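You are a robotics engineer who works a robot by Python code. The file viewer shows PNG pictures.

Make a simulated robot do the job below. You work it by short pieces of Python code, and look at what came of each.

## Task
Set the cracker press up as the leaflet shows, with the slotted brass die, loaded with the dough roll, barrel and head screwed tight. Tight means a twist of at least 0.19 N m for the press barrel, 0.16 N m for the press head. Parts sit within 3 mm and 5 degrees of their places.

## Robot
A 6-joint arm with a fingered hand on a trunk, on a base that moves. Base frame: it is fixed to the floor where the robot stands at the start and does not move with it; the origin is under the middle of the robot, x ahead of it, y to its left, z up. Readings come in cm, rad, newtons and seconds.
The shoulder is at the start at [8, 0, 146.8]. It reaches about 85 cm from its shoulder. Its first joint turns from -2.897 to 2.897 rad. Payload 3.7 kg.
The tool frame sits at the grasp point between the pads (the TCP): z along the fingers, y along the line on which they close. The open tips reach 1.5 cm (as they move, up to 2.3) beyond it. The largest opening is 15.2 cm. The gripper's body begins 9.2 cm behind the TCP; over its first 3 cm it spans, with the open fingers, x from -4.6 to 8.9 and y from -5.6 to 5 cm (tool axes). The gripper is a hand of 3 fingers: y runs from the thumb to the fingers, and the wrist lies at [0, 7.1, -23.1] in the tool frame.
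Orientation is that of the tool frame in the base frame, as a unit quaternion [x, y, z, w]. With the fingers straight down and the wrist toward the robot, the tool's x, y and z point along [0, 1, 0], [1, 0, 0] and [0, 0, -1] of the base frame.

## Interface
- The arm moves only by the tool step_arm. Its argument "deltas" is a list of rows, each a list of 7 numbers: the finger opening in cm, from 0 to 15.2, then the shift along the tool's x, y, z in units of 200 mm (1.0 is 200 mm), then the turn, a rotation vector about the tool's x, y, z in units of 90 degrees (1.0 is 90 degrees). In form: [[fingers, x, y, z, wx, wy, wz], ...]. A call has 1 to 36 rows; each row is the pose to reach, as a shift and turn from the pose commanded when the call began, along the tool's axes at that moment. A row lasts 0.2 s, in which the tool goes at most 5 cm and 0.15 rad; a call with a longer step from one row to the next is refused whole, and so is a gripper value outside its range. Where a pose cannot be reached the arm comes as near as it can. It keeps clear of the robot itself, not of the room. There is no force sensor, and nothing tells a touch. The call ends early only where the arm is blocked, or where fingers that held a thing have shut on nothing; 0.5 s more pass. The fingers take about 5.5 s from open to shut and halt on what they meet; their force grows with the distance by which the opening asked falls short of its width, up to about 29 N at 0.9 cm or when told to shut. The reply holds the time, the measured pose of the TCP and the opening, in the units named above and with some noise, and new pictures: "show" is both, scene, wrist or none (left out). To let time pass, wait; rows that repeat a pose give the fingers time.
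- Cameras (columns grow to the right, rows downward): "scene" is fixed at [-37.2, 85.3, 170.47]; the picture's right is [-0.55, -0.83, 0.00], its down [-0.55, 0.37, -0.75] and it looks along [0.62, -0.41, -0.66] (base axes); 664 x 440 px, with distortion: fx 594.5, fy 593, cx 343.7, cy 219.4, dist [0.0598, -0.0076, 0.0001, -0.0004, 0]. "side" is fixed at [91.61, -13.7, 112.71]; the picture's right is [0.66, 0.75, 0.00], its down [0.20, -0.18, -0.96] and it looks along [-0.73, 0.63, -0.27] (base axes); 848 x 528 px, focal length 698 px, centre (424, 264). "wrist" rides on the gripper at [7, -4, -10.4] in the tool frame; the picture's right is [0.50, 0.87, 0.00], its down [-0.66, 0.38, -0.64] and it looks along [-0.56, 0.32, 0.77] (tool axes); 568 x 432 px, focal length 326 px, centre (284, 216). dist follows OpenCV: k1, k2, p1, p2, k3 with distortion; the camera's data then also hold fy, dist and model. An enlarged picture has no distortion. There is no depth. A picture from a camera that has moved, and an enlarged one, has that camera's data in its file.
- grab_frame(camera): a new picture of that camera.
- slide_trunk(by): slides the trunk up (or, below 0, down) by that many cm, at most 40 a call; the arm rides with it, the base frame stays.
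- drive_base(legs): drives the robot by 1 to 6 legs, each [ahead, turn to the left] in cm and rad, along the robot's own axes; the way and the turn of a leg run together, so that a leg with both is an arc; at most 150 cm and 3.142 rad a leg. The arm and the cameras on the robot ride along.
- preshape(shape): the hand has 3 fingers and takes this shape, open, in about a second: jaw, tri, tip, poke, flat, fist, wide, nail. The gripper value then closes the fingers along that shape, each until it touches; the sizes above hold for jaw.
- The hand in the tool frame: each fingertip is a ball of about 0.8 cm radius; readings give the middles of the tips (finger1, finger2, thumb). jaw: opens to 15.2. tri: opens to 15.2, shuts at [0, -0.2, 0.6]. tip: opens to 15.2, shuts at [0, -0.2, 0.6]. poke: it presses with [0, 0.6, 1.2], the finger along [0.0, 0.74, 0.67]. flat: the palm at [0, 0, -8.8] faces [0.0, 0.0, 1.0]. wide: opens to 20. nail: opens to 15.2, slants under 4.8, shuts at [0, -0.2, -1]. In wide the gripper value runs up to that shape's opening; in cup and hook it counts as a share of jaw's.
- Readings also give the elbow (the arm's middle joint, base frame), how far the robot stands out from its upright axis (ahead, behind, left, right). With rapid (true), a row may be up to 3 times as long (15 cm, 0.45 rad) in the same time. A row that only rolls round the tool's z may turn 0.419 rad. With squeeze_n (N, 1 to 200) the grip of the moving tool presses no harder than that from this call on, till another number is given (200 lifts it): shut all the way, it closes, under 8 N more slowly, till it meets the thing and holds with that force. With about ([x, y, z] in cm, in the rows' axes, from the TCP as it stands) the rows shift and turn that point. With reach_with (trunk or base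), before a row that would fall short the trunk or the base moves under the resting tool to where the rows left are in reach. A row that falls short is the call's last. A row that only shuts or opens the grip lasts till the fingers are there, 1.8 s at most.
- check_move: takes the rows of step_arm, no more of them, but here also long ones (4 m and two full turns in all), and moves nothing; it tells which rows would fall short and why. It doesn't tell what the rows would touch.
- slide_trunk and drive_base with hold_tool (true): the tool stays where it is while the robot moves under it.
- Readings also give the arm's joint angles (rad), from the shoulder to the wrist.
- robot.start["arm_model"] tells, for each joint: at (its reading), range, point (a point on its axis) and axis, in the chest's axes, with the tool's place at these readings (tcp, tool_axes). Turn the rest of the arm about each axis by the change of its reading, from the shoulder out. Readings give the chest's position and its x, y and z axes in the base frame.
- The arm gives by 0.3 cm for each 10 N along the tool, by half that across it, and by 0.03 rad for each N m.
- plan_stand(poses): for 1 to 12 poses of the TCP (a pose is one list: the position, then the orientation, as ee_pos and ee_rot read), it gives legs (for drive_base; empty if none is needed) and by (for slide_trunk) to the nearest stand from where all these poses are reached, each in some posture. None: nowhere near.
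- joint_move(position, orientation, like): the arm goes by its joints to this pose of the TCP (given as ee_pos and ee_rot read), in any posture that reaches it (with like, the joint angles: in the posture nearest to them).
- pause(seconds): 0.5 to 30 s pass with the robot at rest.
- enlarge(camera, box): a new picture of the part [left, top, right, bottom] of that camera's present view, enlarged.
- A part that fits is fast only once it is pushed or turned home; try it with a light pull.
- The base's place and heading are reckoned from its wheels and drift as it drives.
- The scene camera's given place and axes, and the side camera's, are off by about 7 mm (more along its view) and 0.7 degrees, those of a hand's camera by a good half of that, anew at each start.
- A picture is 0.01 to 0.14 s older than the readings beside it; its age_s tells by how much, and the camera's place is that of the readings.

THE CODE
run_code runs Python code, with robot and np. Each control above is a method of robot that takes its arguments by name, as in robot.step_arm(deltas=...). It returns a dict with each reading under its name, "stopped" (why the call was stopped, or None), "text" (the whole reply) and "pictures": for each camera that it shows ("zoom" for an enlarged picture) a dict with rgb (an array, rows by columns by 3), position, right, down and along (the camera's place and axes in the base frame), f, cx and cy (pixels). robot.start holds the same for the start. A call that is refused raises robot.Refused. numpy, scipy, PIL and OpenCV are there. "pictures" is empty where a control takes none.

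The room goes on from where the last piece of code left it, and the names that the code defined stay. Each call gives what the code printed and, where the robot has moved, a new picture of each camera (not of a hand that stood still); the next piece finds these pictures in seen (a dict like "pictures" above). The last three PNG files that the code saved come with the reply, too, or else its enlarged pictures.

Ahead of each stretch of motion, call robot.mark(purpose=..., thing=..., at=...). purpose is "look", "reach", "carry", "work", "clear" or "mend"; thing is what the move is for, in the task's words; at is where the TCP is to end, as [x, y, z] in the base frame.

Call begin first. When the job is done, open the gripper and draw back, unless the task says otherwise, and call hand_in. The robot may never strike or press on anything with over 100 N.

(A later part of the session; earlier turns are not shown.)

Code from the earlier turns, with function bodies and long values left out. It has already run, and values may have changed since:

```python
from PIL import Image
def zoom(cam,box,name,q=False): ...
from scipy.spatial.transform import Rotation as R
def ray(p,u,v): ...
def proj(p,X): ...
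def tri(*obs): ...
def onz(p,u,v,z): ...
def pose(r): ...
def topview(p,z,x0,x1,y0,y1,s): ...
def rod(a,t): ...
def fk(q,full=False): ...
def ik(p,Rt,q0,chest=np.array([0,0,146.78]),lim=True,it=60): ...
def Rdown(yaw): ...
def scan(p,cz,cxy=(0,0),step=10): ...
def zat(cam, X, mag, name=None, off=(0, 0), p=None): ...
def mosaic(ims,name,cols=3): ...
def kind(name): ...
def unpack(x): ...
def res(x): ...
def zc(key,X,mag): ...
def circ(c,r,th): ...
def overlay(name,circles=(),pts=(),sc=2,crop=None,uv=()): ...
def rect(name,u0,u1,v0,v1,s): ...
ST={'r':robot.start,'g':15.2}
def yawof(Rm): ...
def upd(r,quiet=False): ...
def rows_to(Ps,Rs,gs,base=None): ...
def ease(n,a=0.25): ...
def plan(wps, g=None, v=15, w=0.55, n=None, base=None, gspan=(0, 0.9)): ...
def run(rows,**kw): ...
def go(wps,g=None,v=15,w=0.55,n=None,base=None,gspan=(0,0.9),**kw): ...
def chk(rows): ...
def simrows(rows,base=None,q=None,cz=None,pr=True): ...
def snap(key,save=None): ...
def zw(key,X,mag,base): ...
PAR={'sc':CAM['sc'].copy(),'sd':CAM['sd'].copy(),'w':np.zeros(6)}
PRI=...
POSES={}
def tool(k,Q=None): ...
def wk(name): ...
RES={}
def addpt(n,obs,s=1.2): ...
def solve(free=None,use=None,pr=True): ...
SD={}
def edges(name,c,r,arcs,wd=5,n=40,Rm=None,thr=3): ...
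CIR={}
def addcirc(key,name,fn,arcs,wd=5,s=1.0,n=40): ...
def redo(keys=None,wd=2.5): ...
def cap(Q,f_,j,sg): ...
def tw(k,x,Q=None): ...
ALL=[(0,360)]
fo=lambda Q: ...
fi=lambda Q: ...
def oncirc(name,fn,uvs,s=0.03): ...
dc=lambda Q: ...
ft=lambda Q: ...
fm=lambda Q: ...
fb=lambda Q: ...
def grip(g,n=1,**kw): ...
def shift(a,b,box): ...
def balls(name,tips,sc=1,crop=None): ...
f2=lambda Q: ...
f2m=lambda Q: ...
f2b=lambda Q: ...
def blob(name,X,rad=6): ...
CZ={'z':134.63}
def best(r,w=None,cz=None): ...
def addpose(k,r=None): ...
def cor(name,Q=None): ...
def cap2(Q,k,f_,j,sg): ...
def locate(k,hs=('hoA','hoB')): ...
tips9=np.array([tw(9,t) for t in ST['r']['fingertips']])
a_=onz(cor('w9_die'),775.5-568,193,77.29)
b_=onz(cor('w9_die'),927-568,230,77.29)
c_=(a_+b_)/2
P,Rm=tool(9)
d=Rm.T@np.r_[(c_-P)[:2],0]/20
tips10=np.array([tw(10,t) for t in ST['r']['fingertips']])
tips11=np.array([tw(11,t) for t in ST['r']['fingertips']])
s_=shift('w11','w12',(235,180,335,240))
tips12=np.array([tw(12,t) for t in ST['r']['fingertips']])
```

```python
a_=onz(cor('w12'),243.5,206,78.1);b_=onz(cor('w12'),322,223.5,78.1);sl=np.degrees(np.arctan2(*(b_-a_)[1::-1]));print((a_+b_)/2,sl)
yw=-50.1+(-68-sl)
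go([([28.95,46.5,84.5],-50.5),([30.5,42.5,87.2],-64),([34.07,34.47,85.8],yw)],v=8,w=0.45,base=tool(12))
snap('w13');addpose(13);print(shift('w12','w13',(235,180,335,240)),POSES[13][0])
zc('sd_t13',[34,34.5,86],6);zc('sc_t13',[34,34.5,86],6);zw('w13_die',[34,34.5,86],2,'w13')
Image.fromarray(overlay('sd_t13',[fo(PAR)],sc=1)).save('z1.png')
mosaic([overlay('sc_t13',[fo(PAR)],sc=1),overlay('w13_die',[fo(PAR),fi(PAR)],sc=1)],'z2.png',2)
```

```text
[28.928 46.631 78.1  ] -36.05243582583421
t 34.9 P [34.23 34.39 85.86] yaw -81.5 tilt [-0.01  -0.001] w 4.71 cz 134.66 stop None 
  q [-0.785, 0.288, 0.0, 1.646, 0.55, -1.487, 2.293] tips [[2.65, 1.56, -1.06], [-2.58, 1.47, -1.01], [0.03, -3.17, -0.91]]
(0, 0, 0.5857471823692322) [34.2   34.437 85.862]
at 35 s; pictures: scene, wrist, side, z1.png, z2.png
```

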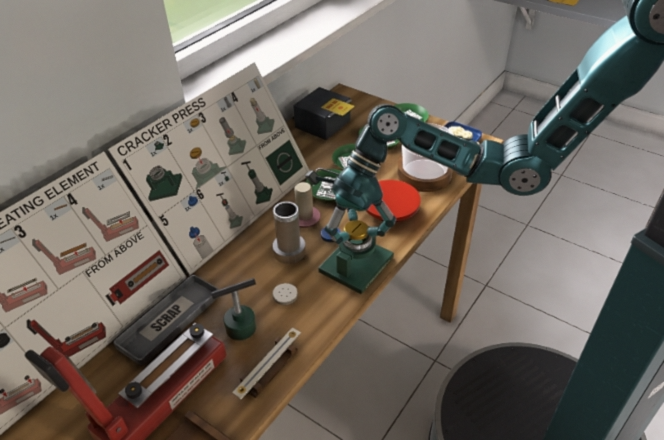

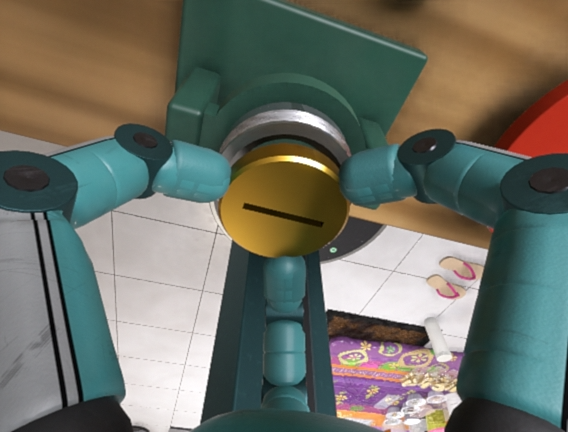

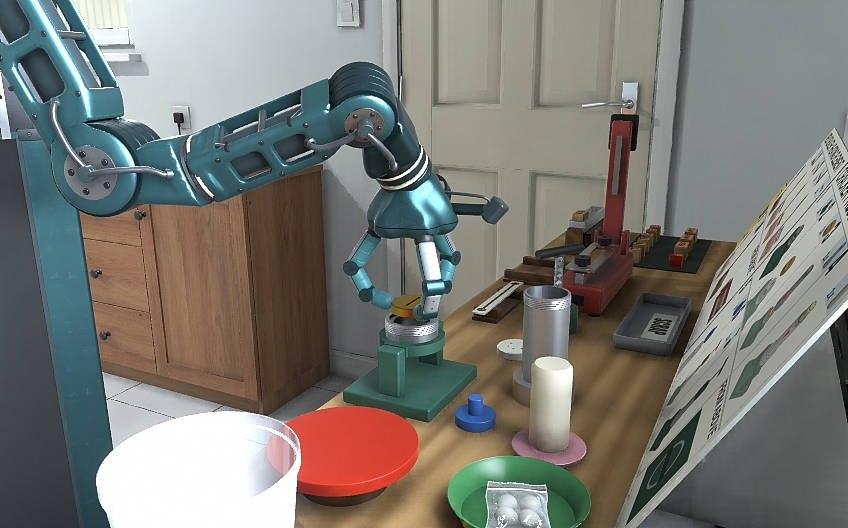

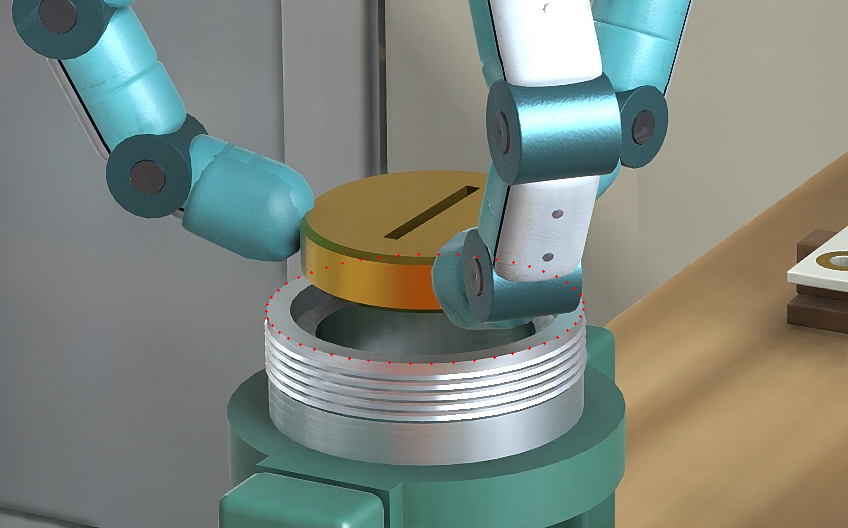

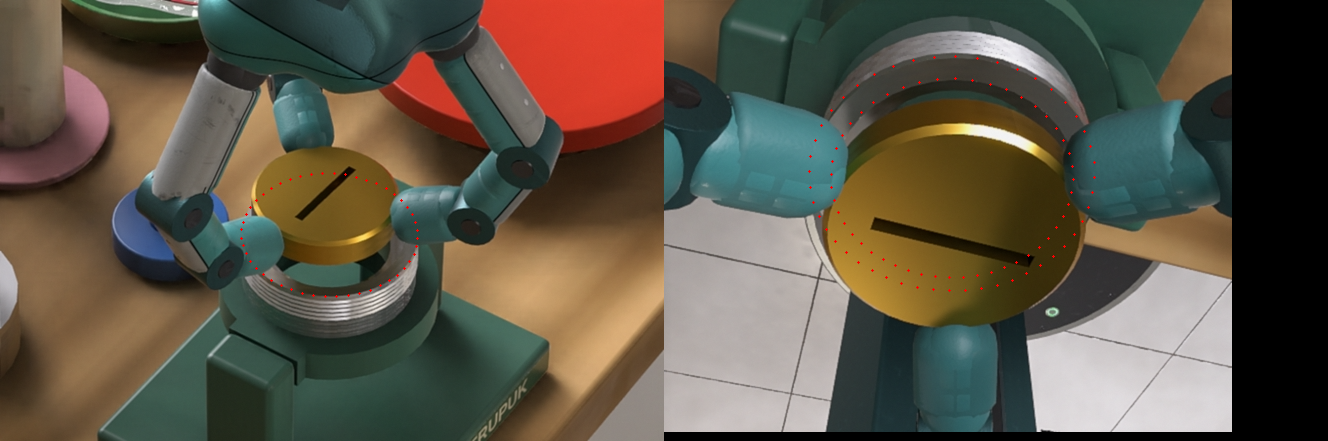

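```python
A_=tri((cor('sd_t13'),391.5,238),(cor('sc_t13'),351.5,169));B_=tri((cor('sd_t13'),473,187),(cor('sc_t13'),298.5,219));print(A_,B_)
d=A_[0]-B_[0];print('slot',np.degrees(np.arctan2(d[1],d[0])))
def body(key,dz,r):
    def f(Q):
        v=Q[key];Rm=R.from_rotvec([-v[4],v[3],0]).as_matrix();return v[:3]+Rm[:,2]*dz,r,Rm
    return f
def fitbody(key,init,specs,wd=5,tilt=0.05,extra=(),free=()):
    PAR[key]=np.r_[init,0,0][:5].astype(float);PRI[key]=(PAR[key].copy(),np.array([2,2,2,tilt,tilt]));ks=[]
    for i,(n,dz,r,arcs) in enumerate(specs):
        addcirc('%s%d'%(key,i),n,body(key,dz,r),arcs,wd,n=72,s=0.7);ks.append('%s%d'%(key,i))
    for w_ in (3,2,None):
        solve([key]+list(free),[k for k in ks if k in RES]+list(extra),pr=w_ is None)
        if w_: redo(ks,w_)
    for k in ks: RES.pop(k,None);CIR.pop(k)
    v=PAR.pop(key);PRI.pop(key);print(key,v,'+-',SD[key]);return v
def bc(v,dz,r):
    Rm=R.from_rotvec([-v[4],v[3],0]).as_matrix();return v[:3]+Rm[:,2]*dz+circ([0,0,0],r,np.linspace(0,2*np.pi,48,endpoint=False))@Rm.T
def ob(name,v,rings,**kw): return overlay(name,uv=np.concatenate([proj(cor(name),bc(v,dz,r)) for dz,r in rings]),**kw)
addcirc('w13o','w13_die',fo,[(0,75),(130,165)],5,n=72);addcirc('w13i','w13_die',fi,[(5,70)],5,n=72)
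solve(['e13'],['w13o','w13i']);print(tool(13)[0])
DR=[(0,2.382),(-.125,2.504),(-1.009,2.504)]
vd=fitbody('D',(A_[0]+B_[0])/2,[('sd_t13',0,2.382,[(120,310)]),('sd_t13',-1.009,2.504,[(240,315)]),('sc_t13',0,2.382,[(-120,70),(130,200)]),('sc_t13',-1.009,2.504,[(130,195)]),('w13_die',0,2.382,[(0,80)]),('w13_die',-.125,2.504,[(125,170),(270,310)]),('w13_die',-1.009,2.504,[(0,75)])])
print('off',vd[:3]-PAR['col'],'tool',tool(13)[0])
mosaic([ob(n,vd,DR,sc=1,crop=(vd[:3],340,280)) for n in('sd_t13','sc_t13','w13_die')],'z1.png')
```

```text
(array([34.725, 33.155, 87.032]), [0.001, 0.001]) (array([33.638, 36.068, 87.1  ]), [0.0, 0.0])
slot -69.52760380513097
cost 43.0 {'w13o': 1.5, 'w13i': 2.0}
[34.117 34.447 85.774]
cost 80.1 {'D0': 1.0, 'D1': 1.1, 'D2': 0.9, 'D3': 0.9, 'D4': 0.4, 'D5': 1.5, 'D6': 1.6}
D [34.17  34.581 87.095 -0.002 -0.024] +- [0.003 0.003 0.002 0.001 0.002]
off [0.093 0.109 1.916] tool [34.117 34.447 85.774]
at 35 s; pictures: z1.png
```

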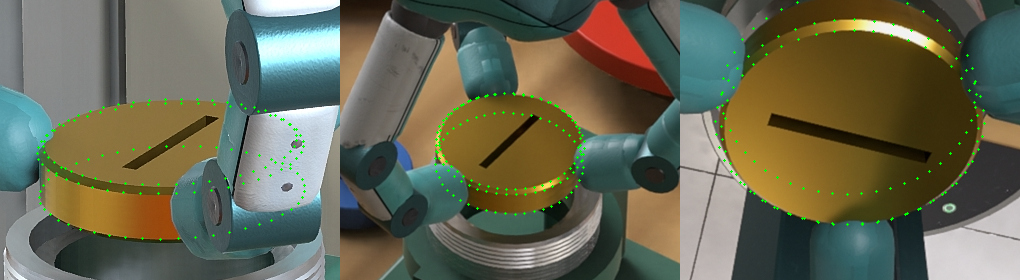

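```python
for k in('w13o','w13i'):RES.pop(k);CIR.pop(k)
def rel(dp,rv=(0,0,0),piv=None,n=3,g=None,**kw):
    P,Rm=pose(ST['r']);piv=P if piv is None else np.array(piv);Ps=[];Rs=[]
    for s in np.arange(1,n+1)/n:
        dR=R.from_rotvec(np.array(rv)*s).as_matrix();Ps.append(piv+dR@(P-piv)+np.array(dp)*s);Rs.append(dR@Rm)
    return run(rows_to(Ps,Rs,[ST['g'] if g is None else g]*n),**kw)
rel([-0.095,-0.135,-0.65],[-0.018,0,np.radians(1.5)],piv=[34.17,34.6,86.0])
def look_die(k,init):
    snap('w%d'%k);addpose(k)
    a,b,c='sd_t%d'%k,'sc_t%d'%k,'w%d_die'%k
    zc(a,[34,34.5,86],6);zc(b,[34,34.5,86],6);zw(c,[34,34.5,86],2,'w%d'%k)
    v=fitbody('D',init,[(a,0,2.382,[(120,310)]),(a,-.125,2.504,[(240,315)]),(b,0,2.382,[(-120,70),(130,200)])],wd=6,tilt=0.02)
    print('off',v[:3]-PAR['col'])
    mosaic([ob(n,v,DR[:1],sc=1,crop=(v[:3],360,300)) for n in(a,b,c)],'z1.png');return v
vd=look_die(14,[34.077,34.47,86.44])
```

```text
t 35.9 P [34.14 34.56 85.17] yaw -80.2 tilt [-0.006 -0.019] w 4.71 cz 134.66 stop None 
  q [-0.792, 0.293, 0.0, 1.618, 0.545, -1.489, 2.272] tips [[2.65, 1.56, -1.06], [-2.58, 1.47, -1.01], [0.03, -3.17, -0.91]]
cost 17.1 {'D0': 0.3, 'D1': 0.5, 'D2': 0.8}
D [34.106 34.571 86.459  0.01   0.004] +- [0.005 0.004 0.003 0.002 0.002]
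off [0.029 0.098 1.28 ]
at 36 s; pictures: scene, wrist, side, z1.png
```

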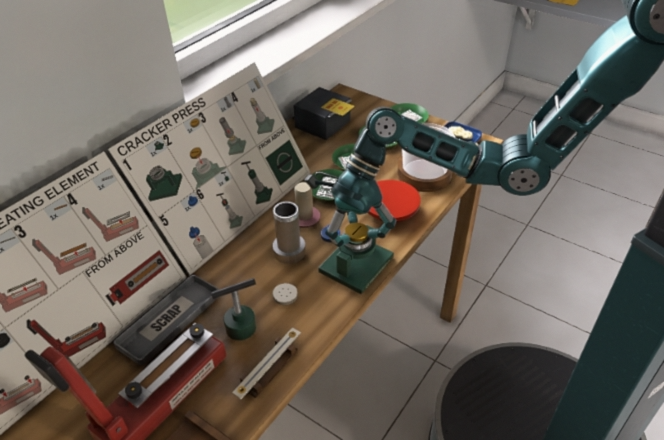

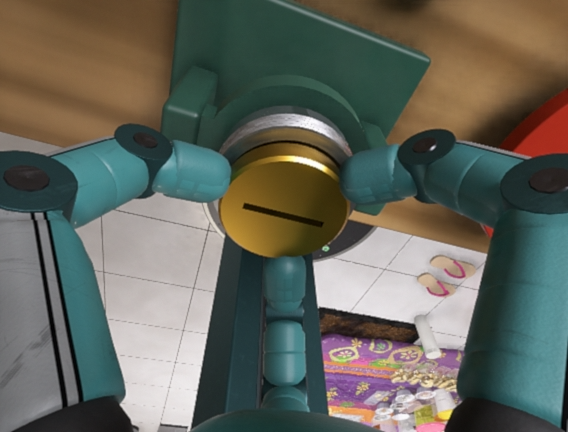

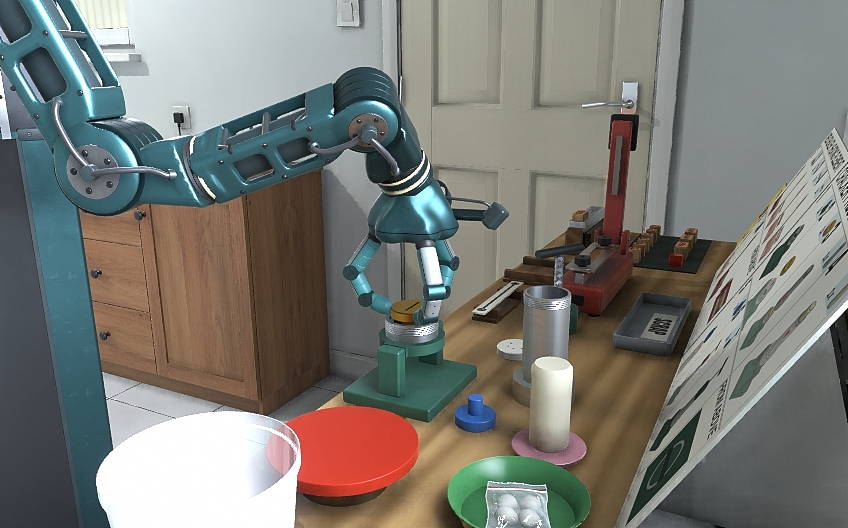

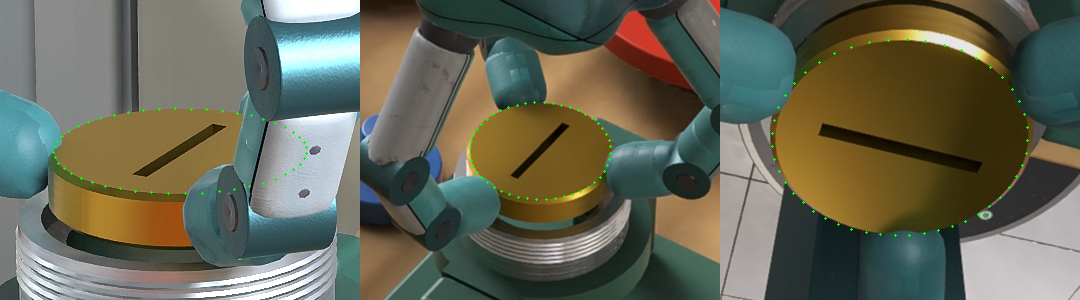

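```python
rel([-0.025,-0.095,-0.55],n=3)
vd=look_die(15,[34.077,34.47,85.93])
```

```text
t 36.9 P [34.18 34.46 84.91] yaw -80.2 tilt [-0.005 -0.011] w 4.71 cz 134.67 stop None 
  q [-0.789, 0.288, 0.0, 1.614, 0.55, -1.478, 2.262] tips [[2.67, 1.58, -1.03], [-2.58, 1.47, -1.01], [0.03, -3.17, -0.91]]
cost 47.8 {'D0': 1.2, 'D1': 0.9, 'D2': 1.3}
D [34.116 34.39  86.034 -0.032  0.023] +- [0.006 0.005 0.006 0.003 0.003]
off [ 0.039 -0.083  0.855]
at 37 s; pictures: scene, wrist, side, z1.png
```

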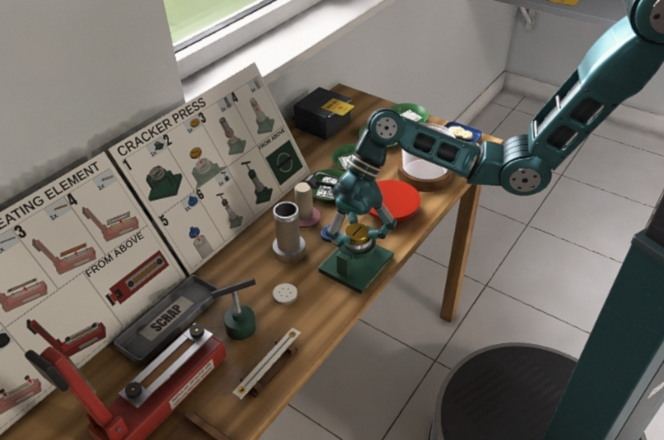

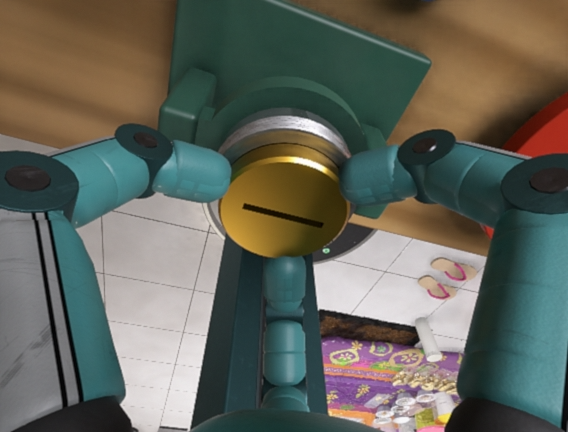

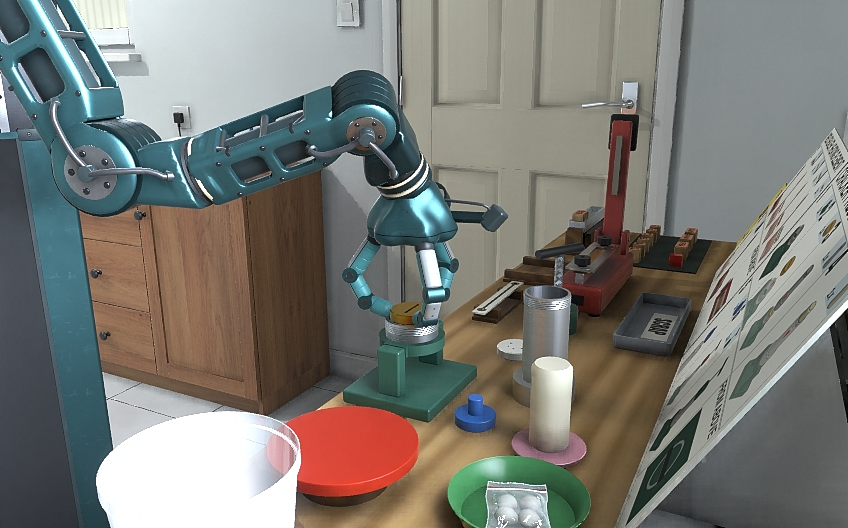

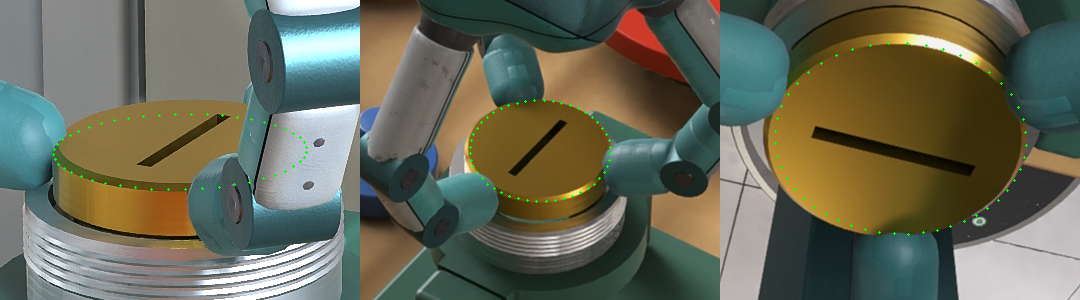

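```python
vd=look_die(15,[34.12,34.47,86.2])
Image.fromarray(overlay('sd_t15',sc=2,crop=(vd[:3]-[0,0,.5],800,440))).save('z2.png')
```

```text
cost 17.0 {'D0': 0.5, 'D1': 0.4, 'D2': 0.7}
D [34.113 34.494 86.218 -0.004  0.001] +- [0.005 0.004 0.003 0.002 0.002]
off [0.036 0.022 1.039]
at 37 s; pictures: z1.png, z2.png
```

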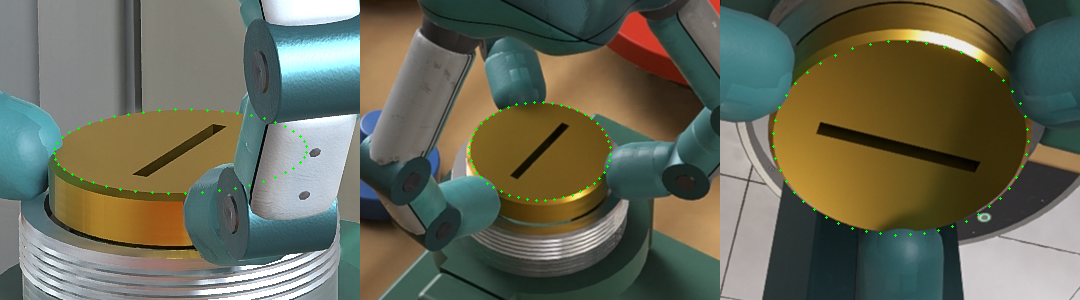

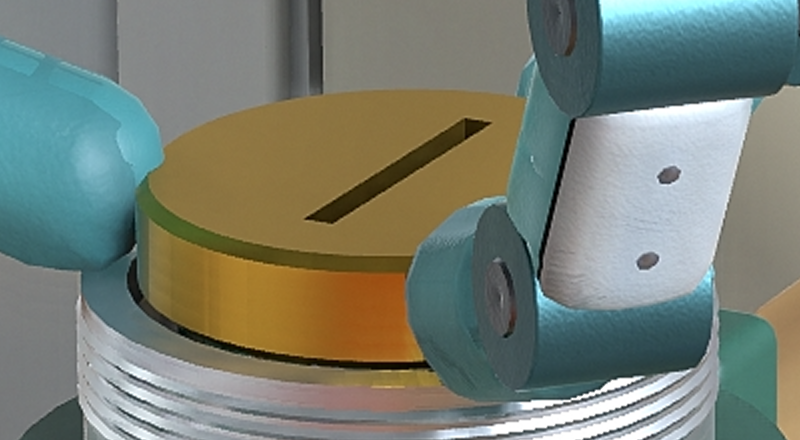

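```python
robot.mark(purpose='clear',thing='slotted brass die',at=[34.1,34.5,92])
run([[g,0,0,-z/20,0,0,0] for g,z in [(5.2,0.1),(5.7,0.55),(6.2,1.2),(6.7,2.6),(7.2,4.6),(7.7,6.6),(8.0,7.6)]])
vd=look_die(16,[34.077,34.47,85.8])
```

```text
t 38.8 P [34.15 34.41 92.28] yaw -80.4 tilt [-0.005 -0.015] w 7.88 cz 134.66 stop None 
  q [-0.791, 0.363, 0.0, 1.794, 0.55, -1.698, 2.396] tips [[4.12, 2.41, 0.6], [-4.15, 2.32, 0.59], [0.0, -4.78, 0.6]]
cost 15.2 {'D0': 0.3, 'D1': 0.4, 'D2': 0.7}
D [34.081 34.415 85.778  0.001  0.003] +- [0.005 0.004 0.003 0.002 0.002]
off [ 0.004 -0.057  0.599]
at 39 s; pictures: scene, wrist, side, z1.png
```

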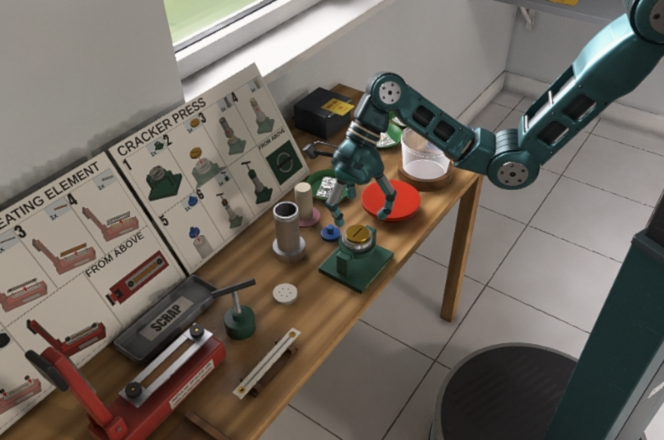

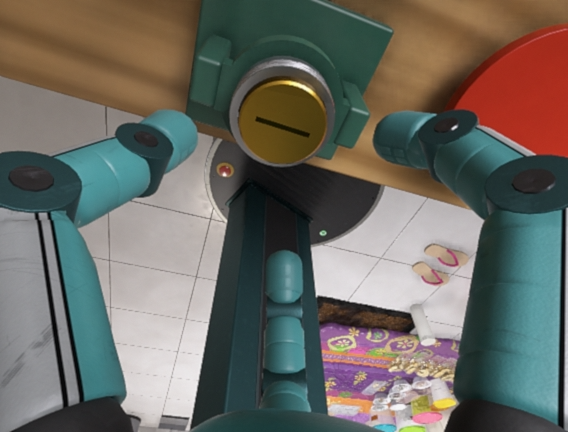

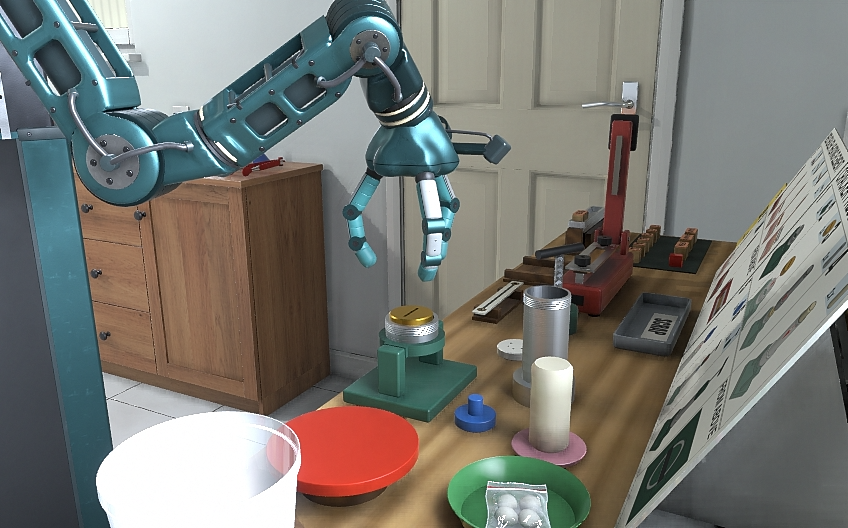

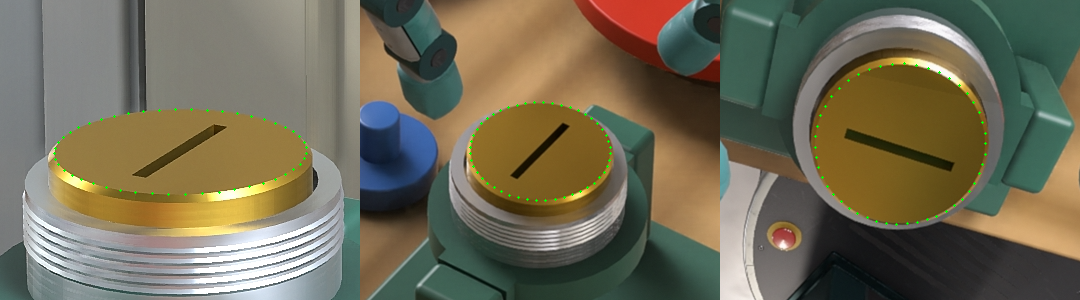

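```python
def slotdir(name,c,r=2.0):
    s=60;im=topview(cor(name),c[2],c[0]-r,c[0]+r,c[1]-r,c[1]+r,s).astype(float).mean(2)
    yy,xx=np.mgrid[:im.shape[0],:im.shape[1]];X_=r-yy/s;Y_=r-xx/s;m=(np.hypot(X_,Y_)<r);k=m&(im<0.72*np.median(im[m]))
    w,V=np.linalg.eigh(np.cov(X_[k],Y_[k]));return np.degrees(np.arctan(V[1,1]/V[0,1]))
print([slotdir(n,vd[:3]) for n in('sd_t16','sc_t16','w16_die')])
TZ=76.18
for k in('barreltop','doughtop','pistontop'):print(k,PAR[k])
vb=fitbody('B',PAR['barreltop'],[('sd_bar',0,2.2,ALL),('sc_bar',0,2.2,ALL)],tilt=0.001)
BR=[(0,2.2),(0,2.5),(-10.2,3.45),(TZ-vb[2],3.45)]
vo=np.r_[PAR['doughtop'],0,0];OR=[(0,1.6),(-.4,1.95),(-8.0,1.95),(-8.4,1.6),(-8.4,3.7)]
vp=np.r_[PAR['pistontop'],0,0];PR=[(0,.75),(-1.9,2.1),(TZ-vp[2],2.1)]
vh=np.r_[onz(cor('sc_head'),326.5,278,80.0),0,0];print(vh);HR=[(0,3.0),(TZ-80,3.0),(1.8,1.25)]
mosaic([ob('sd_bar',vb,BR,sc=1)[:,250:600],ob('sd_dou',vo,OR,sc=1)[:,250:600],ob('sd_pis',vp,PR,sc=1)[:,250:600]],'z1.png')
mosaic([ob('sc_bar',vb,BR,sc=1)[:,160:510],ob('sc_dou',vo,OR,sc=1)[:,160:510],ob('sc_hea',vh,HR,sc=1)[:,160:510]],'z2.png')
```

```text
[np.float64(-69.04868198256962), np.float64(-68.93479111305302), np.float64(-68.98669667651154)]
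barreltop [45.343 44.496 88.579]
doughtop [53.147 35.94  85.389]
pistontop [44.544 34.336 79.181]
cost 62.8 {'B0': 1.1, 'B1': 0.8}
B [45.32  44.514 88.652  0.001 -0.001] +- [0.005 0.005 0.003 0.001 0.001]
[32.337 62.509 80.     0.     0.   ]
at 39 s; pictures: z1.png, z2.png
```

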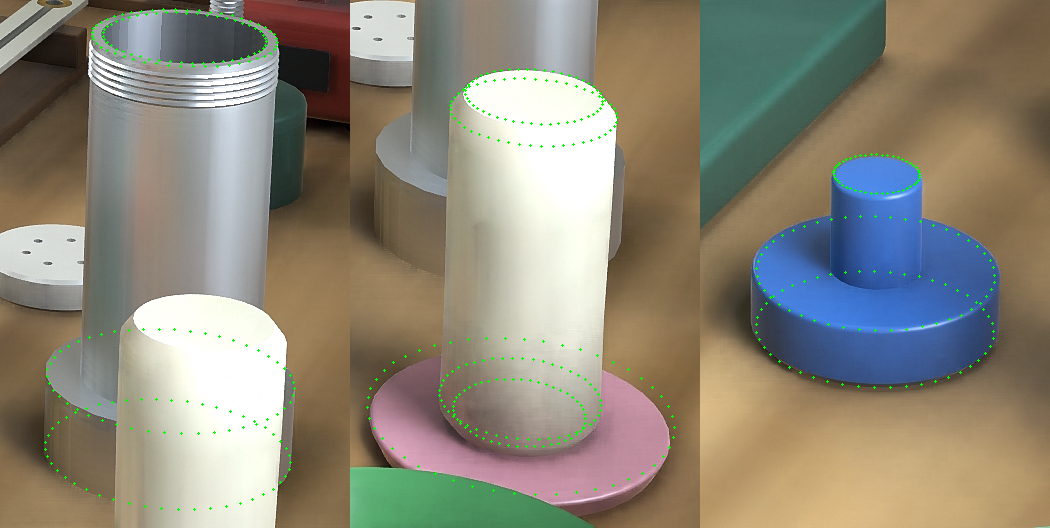

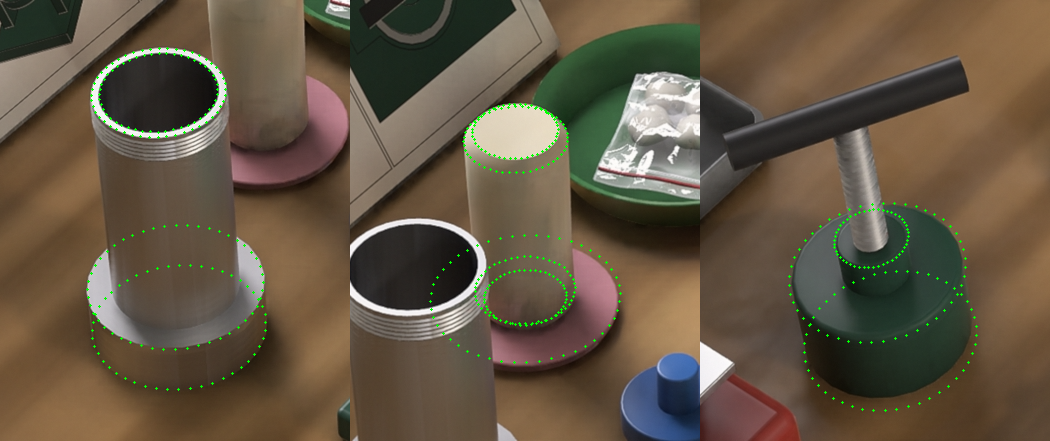

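```python
CX,CY=PAR['col'][:2];AZ=np.degrees(np.arctan2(CY,CX-8));print(AZ)
def sweep(p,cz,y0=-80):
    ch=np.array([0,0,cz]);q,e=ik(p,Rdown(y0),[-0.79,0.36,0,1.5,0.55,-1.5,2.3],ch);qs={y0:q};lo=hi=y0
    for sg in(1,-1):
        qq=q
        for y in np.arange(y0+sg*3,y0+sg*360,sg*3):
            qq,e=ik(p,Rdown(y),qq,ch)
            if e>0.03:break
            qs[y]=qq;lo=min(lo,y);hi=max(hi,y)
    A=np.array(list(qs.values()));return lo,hi,A[:,3].min().round(2),A[:,5].min().round(2)
for dz in (48,50,52,53,54,55,56,57,58,59): print(dz,sweep([CX,CY,147.9-dz],147.9))
for y in(-70,-80,-95):
  for cz in(134.65,132):
    print(y,cz,[ik([45.33,44.5,z],Rdown(y),np.array(ST['r']['joint angles']),np.array([0,0,cz]))[0][3].round(2) for z in(82,83,84,85)])
```

```text
52.89351665330871
48 (np.int64(-119), np.int64(-26), np.float64(1.36), np.float64(-2.0))
50 (np.int64(-119), np.int64(-20), np.float64(1.25), np.float64(-2.0))
52 (np.int64(-119), np.int64(-11), np.float64(1.12), np.float64(-2.0))
53 (np.int64(-119), np.int64(-8), np.float64(1.05), np.float64(-1.99))
54 (np.int64(-119), np.int64(1), np.float64(0.94), np.float64(-2.01))
55 (np.int64(-119), np.int64(10), np.float64(0.82), np.float64(-2.0))
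56 (np.int64(-119), np.int64(226), np.float64(0.52), np.float64(-1.98))
57 (np.int64(-119), np.int64(226), np.float64(0.31), np.float64(-1.91))
58 (np.int64(-119), np.int64(25), np.float64(0.32), np.float64(-1.83))
59 (np.int64(-119), np.int64(13), np.float64(0.32), np.float64(-1.76))
-70 134.65 [np.float64(0.03), np.float64(0.03), np.float64(0.03), np.float64(0.16)]
-70 132 [np.float64(0.09), np.float64(0.24), np.float64(0.47), np.float64(0.57)]
-80 134.65 [np.float64(0.03), np.float64(0.29), np.float64(0.41), np.float64(0.54)]
-80 132 [np.float64(0.5), np.float64(0.6), np.float64(0.67), np.float64(0.73)]
-95 134.65 [np.float64(0.49), np.float64(0.6), np.float64(0.68), np.float64(0.74)]
-95 132 [np.float64(0.72), np.float64(0.78), np.float64(0.83), np.float64(0.88)]
at 39 s; pictures: none, as the robot has not moved
```

```python
robot.mark(purpose='reach',thing='press barrel',at=[45.33,44.5,82.8])
upd(robot.preshape(shape='jaw'));ST['g']=15.2
rows=plan([([42,41.5,94],-90),([45.33,44.5,91.5],-95),([45.33,44.5,82.8],-95)],g=6.6,n=18,base=tool(16),gspan=(0,0.95));simrows(rows)
r=chk(rows)
if 'short' not in r['text'].split('\n')[0]:
    run(rows,squeeze_n=12)
    snap('w17');addpose(17);print(POSES[17][0])
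    Image.fromarray(ob('w17',vb,BR,sc=1)).save('z1.png')
```

```text
t 39.7 P [34.17 34.43 92.27] yaw -80.4 tilt [-0.005 -0.017] w 14.46 cz 134.66 stop None 
  q [-0.791, 0.363, 0.0, 1.792, 0.55, -1.698, 2.396] tips [[7.33, 4.26, 0.61], [-7.23, 4.25, 0.74], [-0.1, -8.43, 0.66]]
n 18 maxerr 0.00 at 9 margins [2.066 1.35  0.55  2.317 0.315 0.553] maxdq 0.13 qend [-0.795  0.814  0.     0.584  0.545 -0.9    2.218]
18 every row is in reach
fingertips at the last pose, as now bent (base frame): [[52.2, 39.6, 82.1], [37.6, 40.9, 82.0], [46.0, 52.9, 82.1]]
t 43.9 P [45.22 44.52 82.67] yaw -94.8 tilt [ 0.002 -0.002] w 6.52 cz 134.66 stop None 
  q [-0.796, 0.819, 0.0, 0.576, 0.546, -0.901, 2.215] tips [[3.39, 1.92, 0.59], [-3.37, 2.01, 0.58], [0.08, -4.02, 0.58]]
[45.3   44.492 82.706]
at 44 s; pictures: scene, wrist, side, z1.png
```

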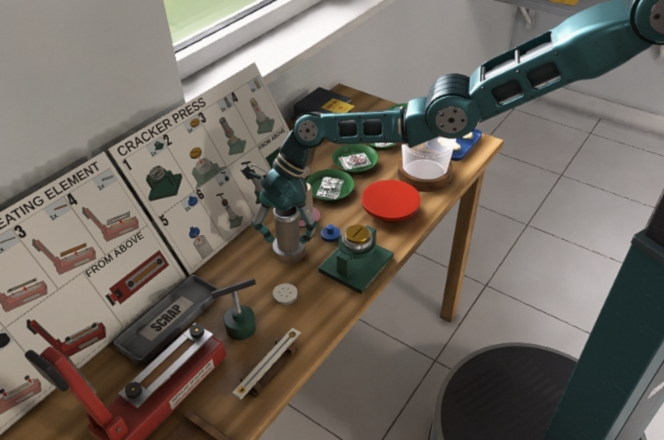

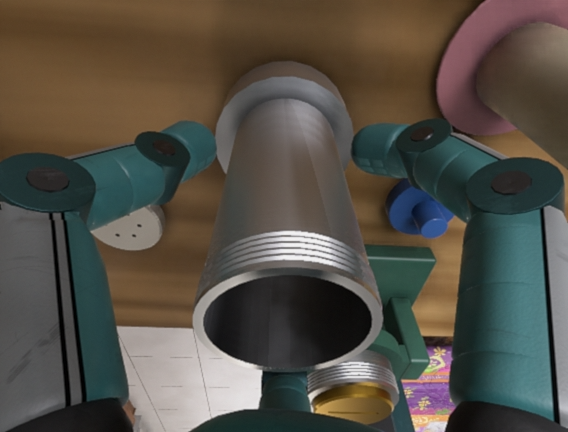

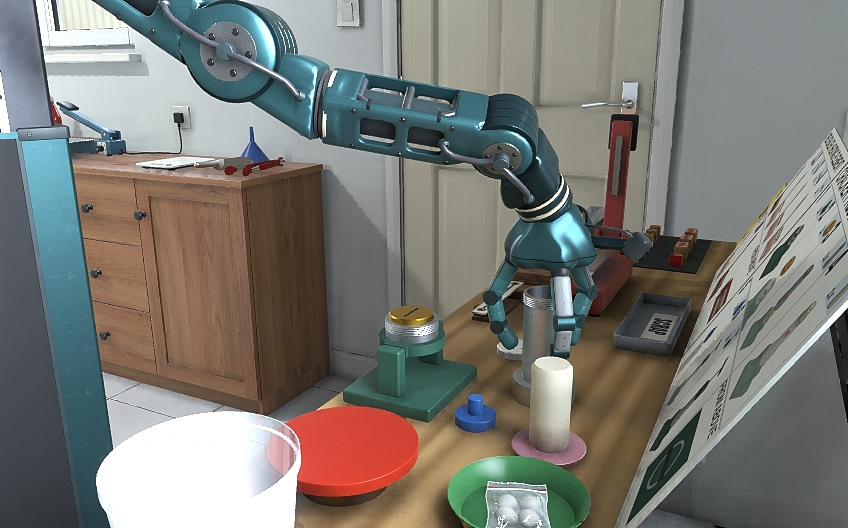

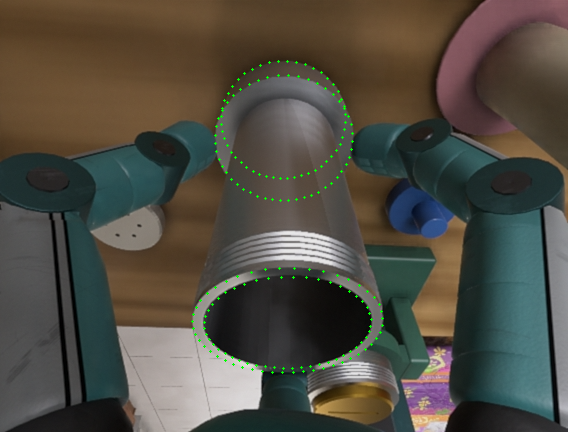

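```python
zw('w17_pis',[44.5,34.3,78],4,'w17')
grip(0,squeeze_n=12)
snap('w18');addpose(18);print(shift('w17','w18',(210,230,370,360)))
zc('sd_t18',[45.3,44.5,83],3.5)
mosaic([ob('w18',vb,BR,sc=1),ob('sd_t18',vb,BR,sc=1)[:,150:700]],'z1.png',2)
```

```text
t 45.5 P [45.2  44.51 82.62] yaw -94.8 tilt [ 0.002 -0.002] w 4.54 cz 134.66 stop None 
  q [-0.796, 0.817, 0.0, 0.579, 0.548, -0.902, 2.213] tips [[2.62, 1.51, 0.57], [-2.61, 1.56, 0.61], [-0.03, -2.96, 0.59]]
(0, 1, 0.9946425557136536)
at 46 s; pictures: scene, wrist, side, z1.png
```

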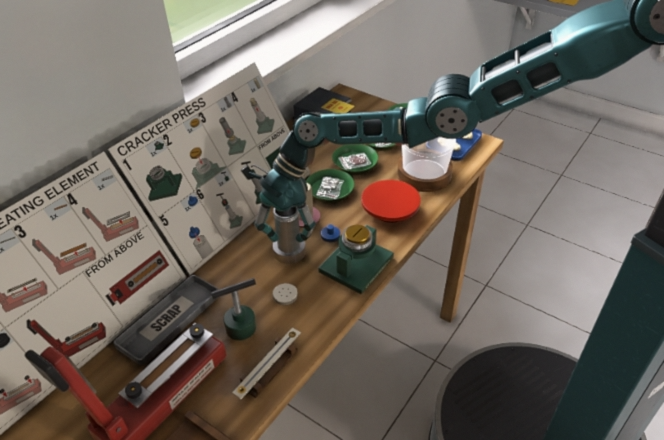

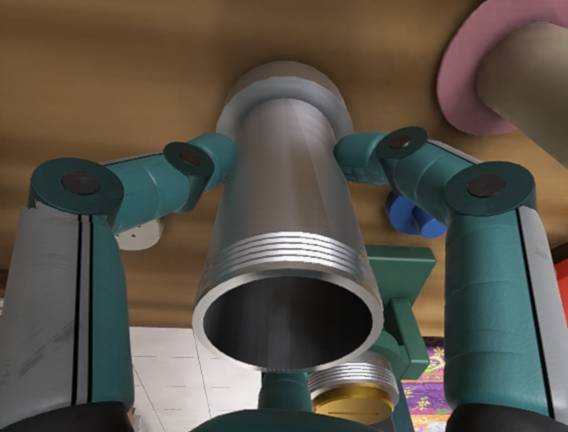

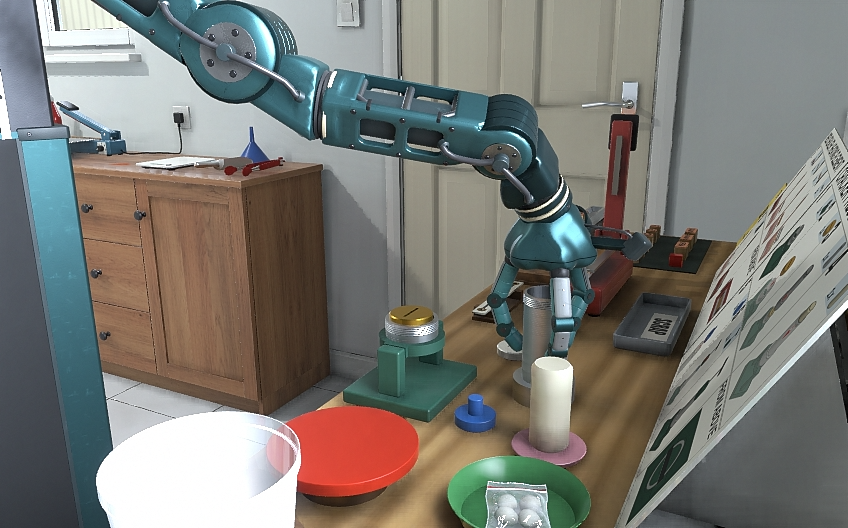

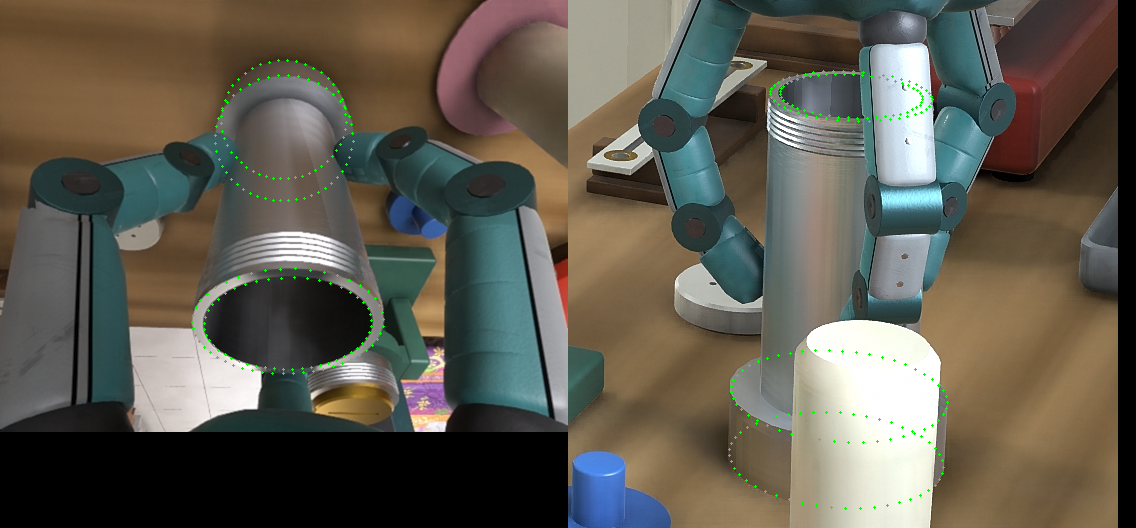

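```python
robot.mark(purpose='carry',thing='press barrel',at=[CX,CY,91.3])
print(ST['r']['trunk travel left (down, up)'])
upd(robot.slide_trunk(by=13.0));CZ['z']+=13.0
snap('w19');addpose(19);s_=shift('w18','w19',(210,230,370,360));print(s_,POSES[19][0])
if ST['r']['stopped'] is None and abs(s_[0])<12 and abs(s_[1])<12 and s_[2]>0.6:
    rows=plan([([37.5,37.5,95.2],-45),([CX,CY,92.9],-3)],v=8,w=0.55,base=tool(19));simrows(rows)
    r=chk(rows)
    if 'short' not in r['text'].split('\n')[0]:
        run(rows)
        snap('w20');addpose(20);print(shift('w18','w20',(210,230,370,360)),POSES[20][0])
        zc('sd_t20',[CX,CY,91],3.3);zc('sc_t20',[CX,CY,90],5)
        v=np.r_[POSES[20][0]+[0,0,5.95],0,0];BR=[(0,2.22),(0,2.5),(-10.2,3.45),(-12.45,3.45)]
        mosaic([ob('sd_t20',v,BR,sc=1)[:,200:650],ob('sc_t20',v,BR,sc=1)[:,100:550]],'z1.png',2)
```

```text
[-70.6, 13.4]
t 47.6 P [45.36 44.55 95.6 ] yaw -94.8 tilt [ 0.002 -0.002] w 4.55 cz 147.57 stop None 
  q [-0.796, 0.817, 0.0, 0.578, 0.546, -0.899, 2.215] tips [[2.62, 1.51, 0.57], [-2.61, 1.56, 0.61], [-0.03, -2.96, 0.59]]
(0, -2, 0.9701449275016785) [45.36  44.553 95.617]
n 22 maxerr 0.00 at 2 margins [2.063 1.35  0.546 2.165 0.048 0.8  ] maxdq 0.09 qend [-0.8    0.579  0.     0.935  0.55  -1.959  0.946]
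22 every row is in reach
fingertips at the last pose, as now bent (base frame): [[35.7, 36.9, 92.4], [35.4, 31.7, 92.4], [31.0, 34.5, 92.4]]
t 52.5 P [34.01 34.34 92.9 ] yaw -3.0 tilt [-0.003 -0.003] w 4.55 cz 147.57 stop None 
  q [-0.799, 0.571, 0.0, 0.953, 0.552, -1.969, 0.953] tips [[2.62, 1.51, 0.57], [-2.61, 1.56, 0.61], [-0.03, -2.96, 0.59]]
(-2, -1, 0.5772049427032471) [33.992 34.328 92.94 ]
at 52 s; pictures: scene, wrist, side, z1.png
```

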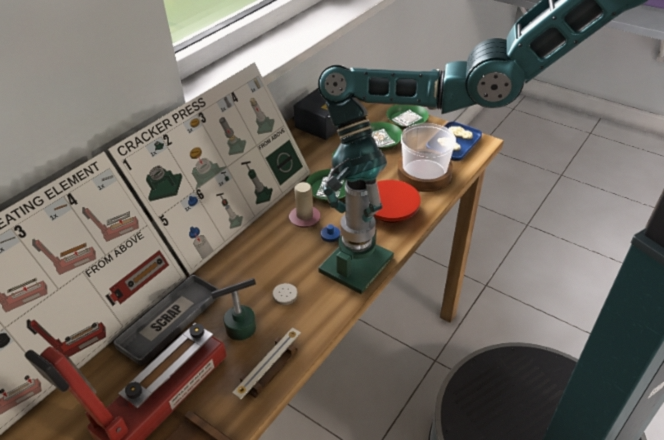

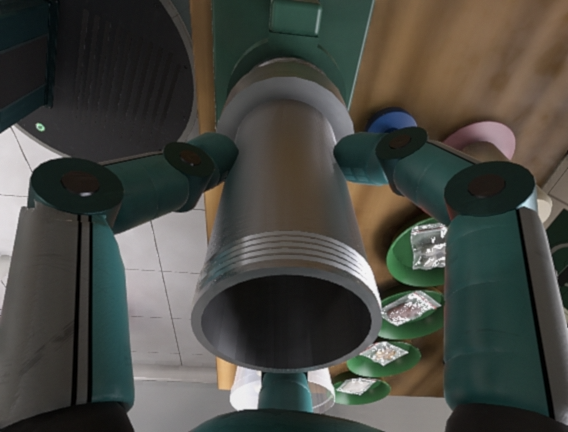

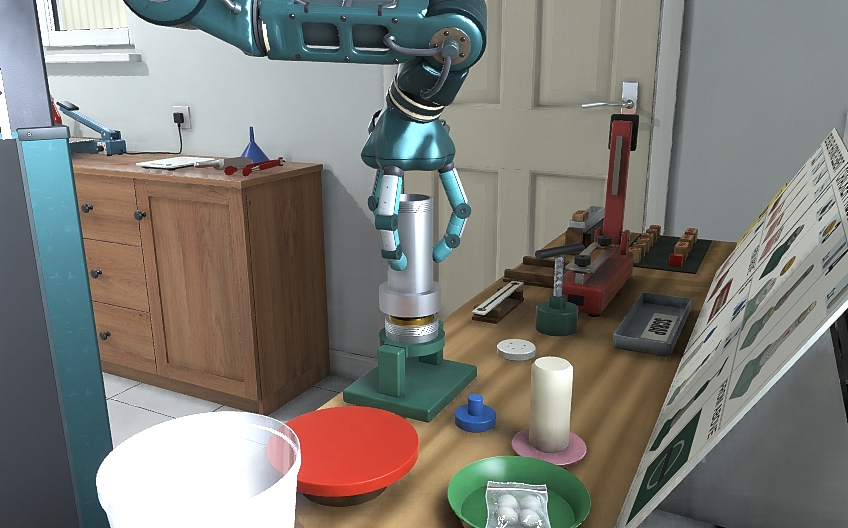

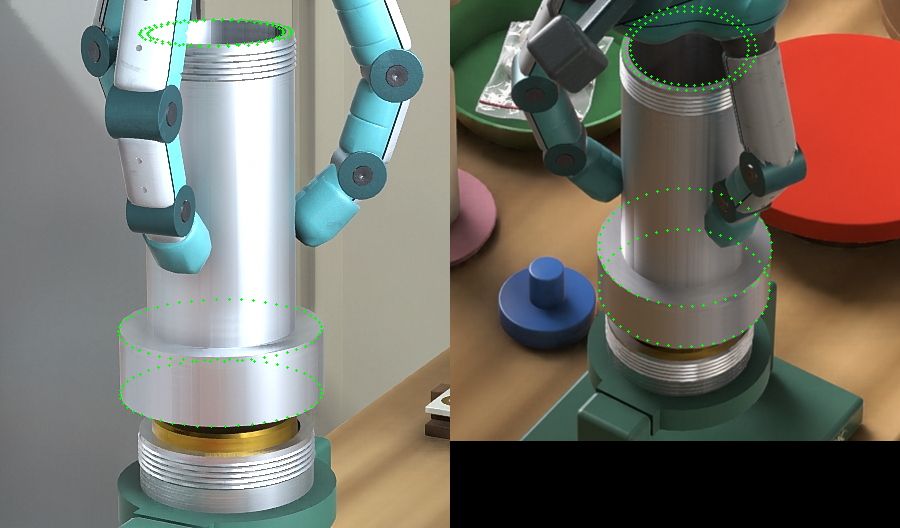

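```python
def hd(name,c):
    d=cor(name)['position']-np.array(c[:3]);return np.degrees(np.arctan2(d[1],d[0])),np.hypot(d[0],d[1])
def sil(name,c,dzs,r,sides=(-1,1)):
    h,D=hd(name,c);a=np.degrees(np.arccos(r/D));return [(name,dz,r,[(h+s*a-0.6,h+s*a+1.2) for s in sides]) for dz in dzs]
def front(name,c,dz,r,a=-75,b=75): h,_=hd(name,c);return [(name,dz,r,[(h+a,h+b)])]
# barrel sizes from the first pictures
PAR['bs']=np.array([45.32,44.51,88.62,2.22,2.5,3.45,78.42,76.18])
ks=[]
for n,iz,ir,arcs in [('sd_bar',2,3,ALL),('sc_bar',2,3,ALL),('sd_bar',2,4,[(50,200)]),('sc_bar',2,4,[(-100,50)]),('sc_bar',6,5,[(30,280)]),('sd_bar',6,5,[(180,270)]),('sc_bar',7,5,[(80,230)]),('sd_bar',7,5,[(225,275)])]:
    k='bs%d'%len(ks);ks.append(k);addcirc(k,n,lambda Q,iz=iz,ir=ir:(np.r_[Q['bs'][:2],Q['bs'][iz]],Q['bs'][ir]),arcs,3,n=72)
ks=[k for k in ks if k in RES];solve(['bs'],ks);redo(ks,2);solve(['bs'],ks);bs=PAR.pop('bs');print(bs)
for k in list(CIR):
    if k.startswith('bs'):RES.pop(k,None);CIR.pop(k)
LB=bs[2]-bs[7];FH=bs[6]-bs[7];FR=bs[5];BR=[(LB,bs[3]),(LB,2.5),(FH,FR),(0,FR)]
def look_bar(k,init,tilt=0.02,img=True):
    a,b,c='sd_t%d'%k,'sc_t%d'%k,'sd_u%d'%k
    zc(a,[CX,CY,85.5],6);zc(b,[CX,CY,89],6);zc(c,[CX,CY,90],3.5)
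    sp=front(a,init,0,FR)+sil(a,init,(.4,1,1.6),FR)+sil(a,init,(3.6,4.2),2.5)+front(b,init,0,FR)+sil(b,init,(1.2,2),FR)+sil(c,init,(8.5,9.5,10.5),2.5)+front(b,init,LB,bs[3],-60,60)
    v=fitbody('B',init,sp,wd=5,tilt=tilt);print('off',v[:3]-PAR['col'])
    if img: mosaic([ob(a,v,BR,sc=1)[:,200:650],ob(b,v,BR,sc=1)[:,120:540]],'z1.png',2)
    return v
vb=look_bar(20,[34.05,34.4,86.45])
```

```text
cost 26.6 {'bs0': 0.5, 'bs1': 0.2, 'bs2': 1.0, 'bs3': 0.1, 'bs4': 0.2, 'bs5': 1.1, 'bs6': 0.2, 'bs7': 1.0}
cost 8.0 {'bs0': 0.2, 'bs1': 0.2, 'bs2': 0.4, 'bs3': 0.1, 'bs4': 0.2, 'bs5': 0.3, 'bs6': 0.2, 'bs7': 0.2}
[45.319 44.514 88.653  2.238  2.52   3.485 78.565 76.178]
cost 24.8 {'B0': 0.4, 'B1': 0.7, 'B2': 0.7, 'B3': 1.1, 'B4': 0.3, 'B5': 0.4, 'B6': 0.4, 'B7': 0.4, 'B8': 0.4, 'B9': 0.7, 'B10': 1.4, 'B11': 1.6, 'B12': 0.5}
B [33.979 34.383 86.416  0.001  0.005] +- [0.007 0.006 0.002 0.001 0.001]
off [-0.098 -0.089  1.237]
at 52 s; pictures: z1.png
```

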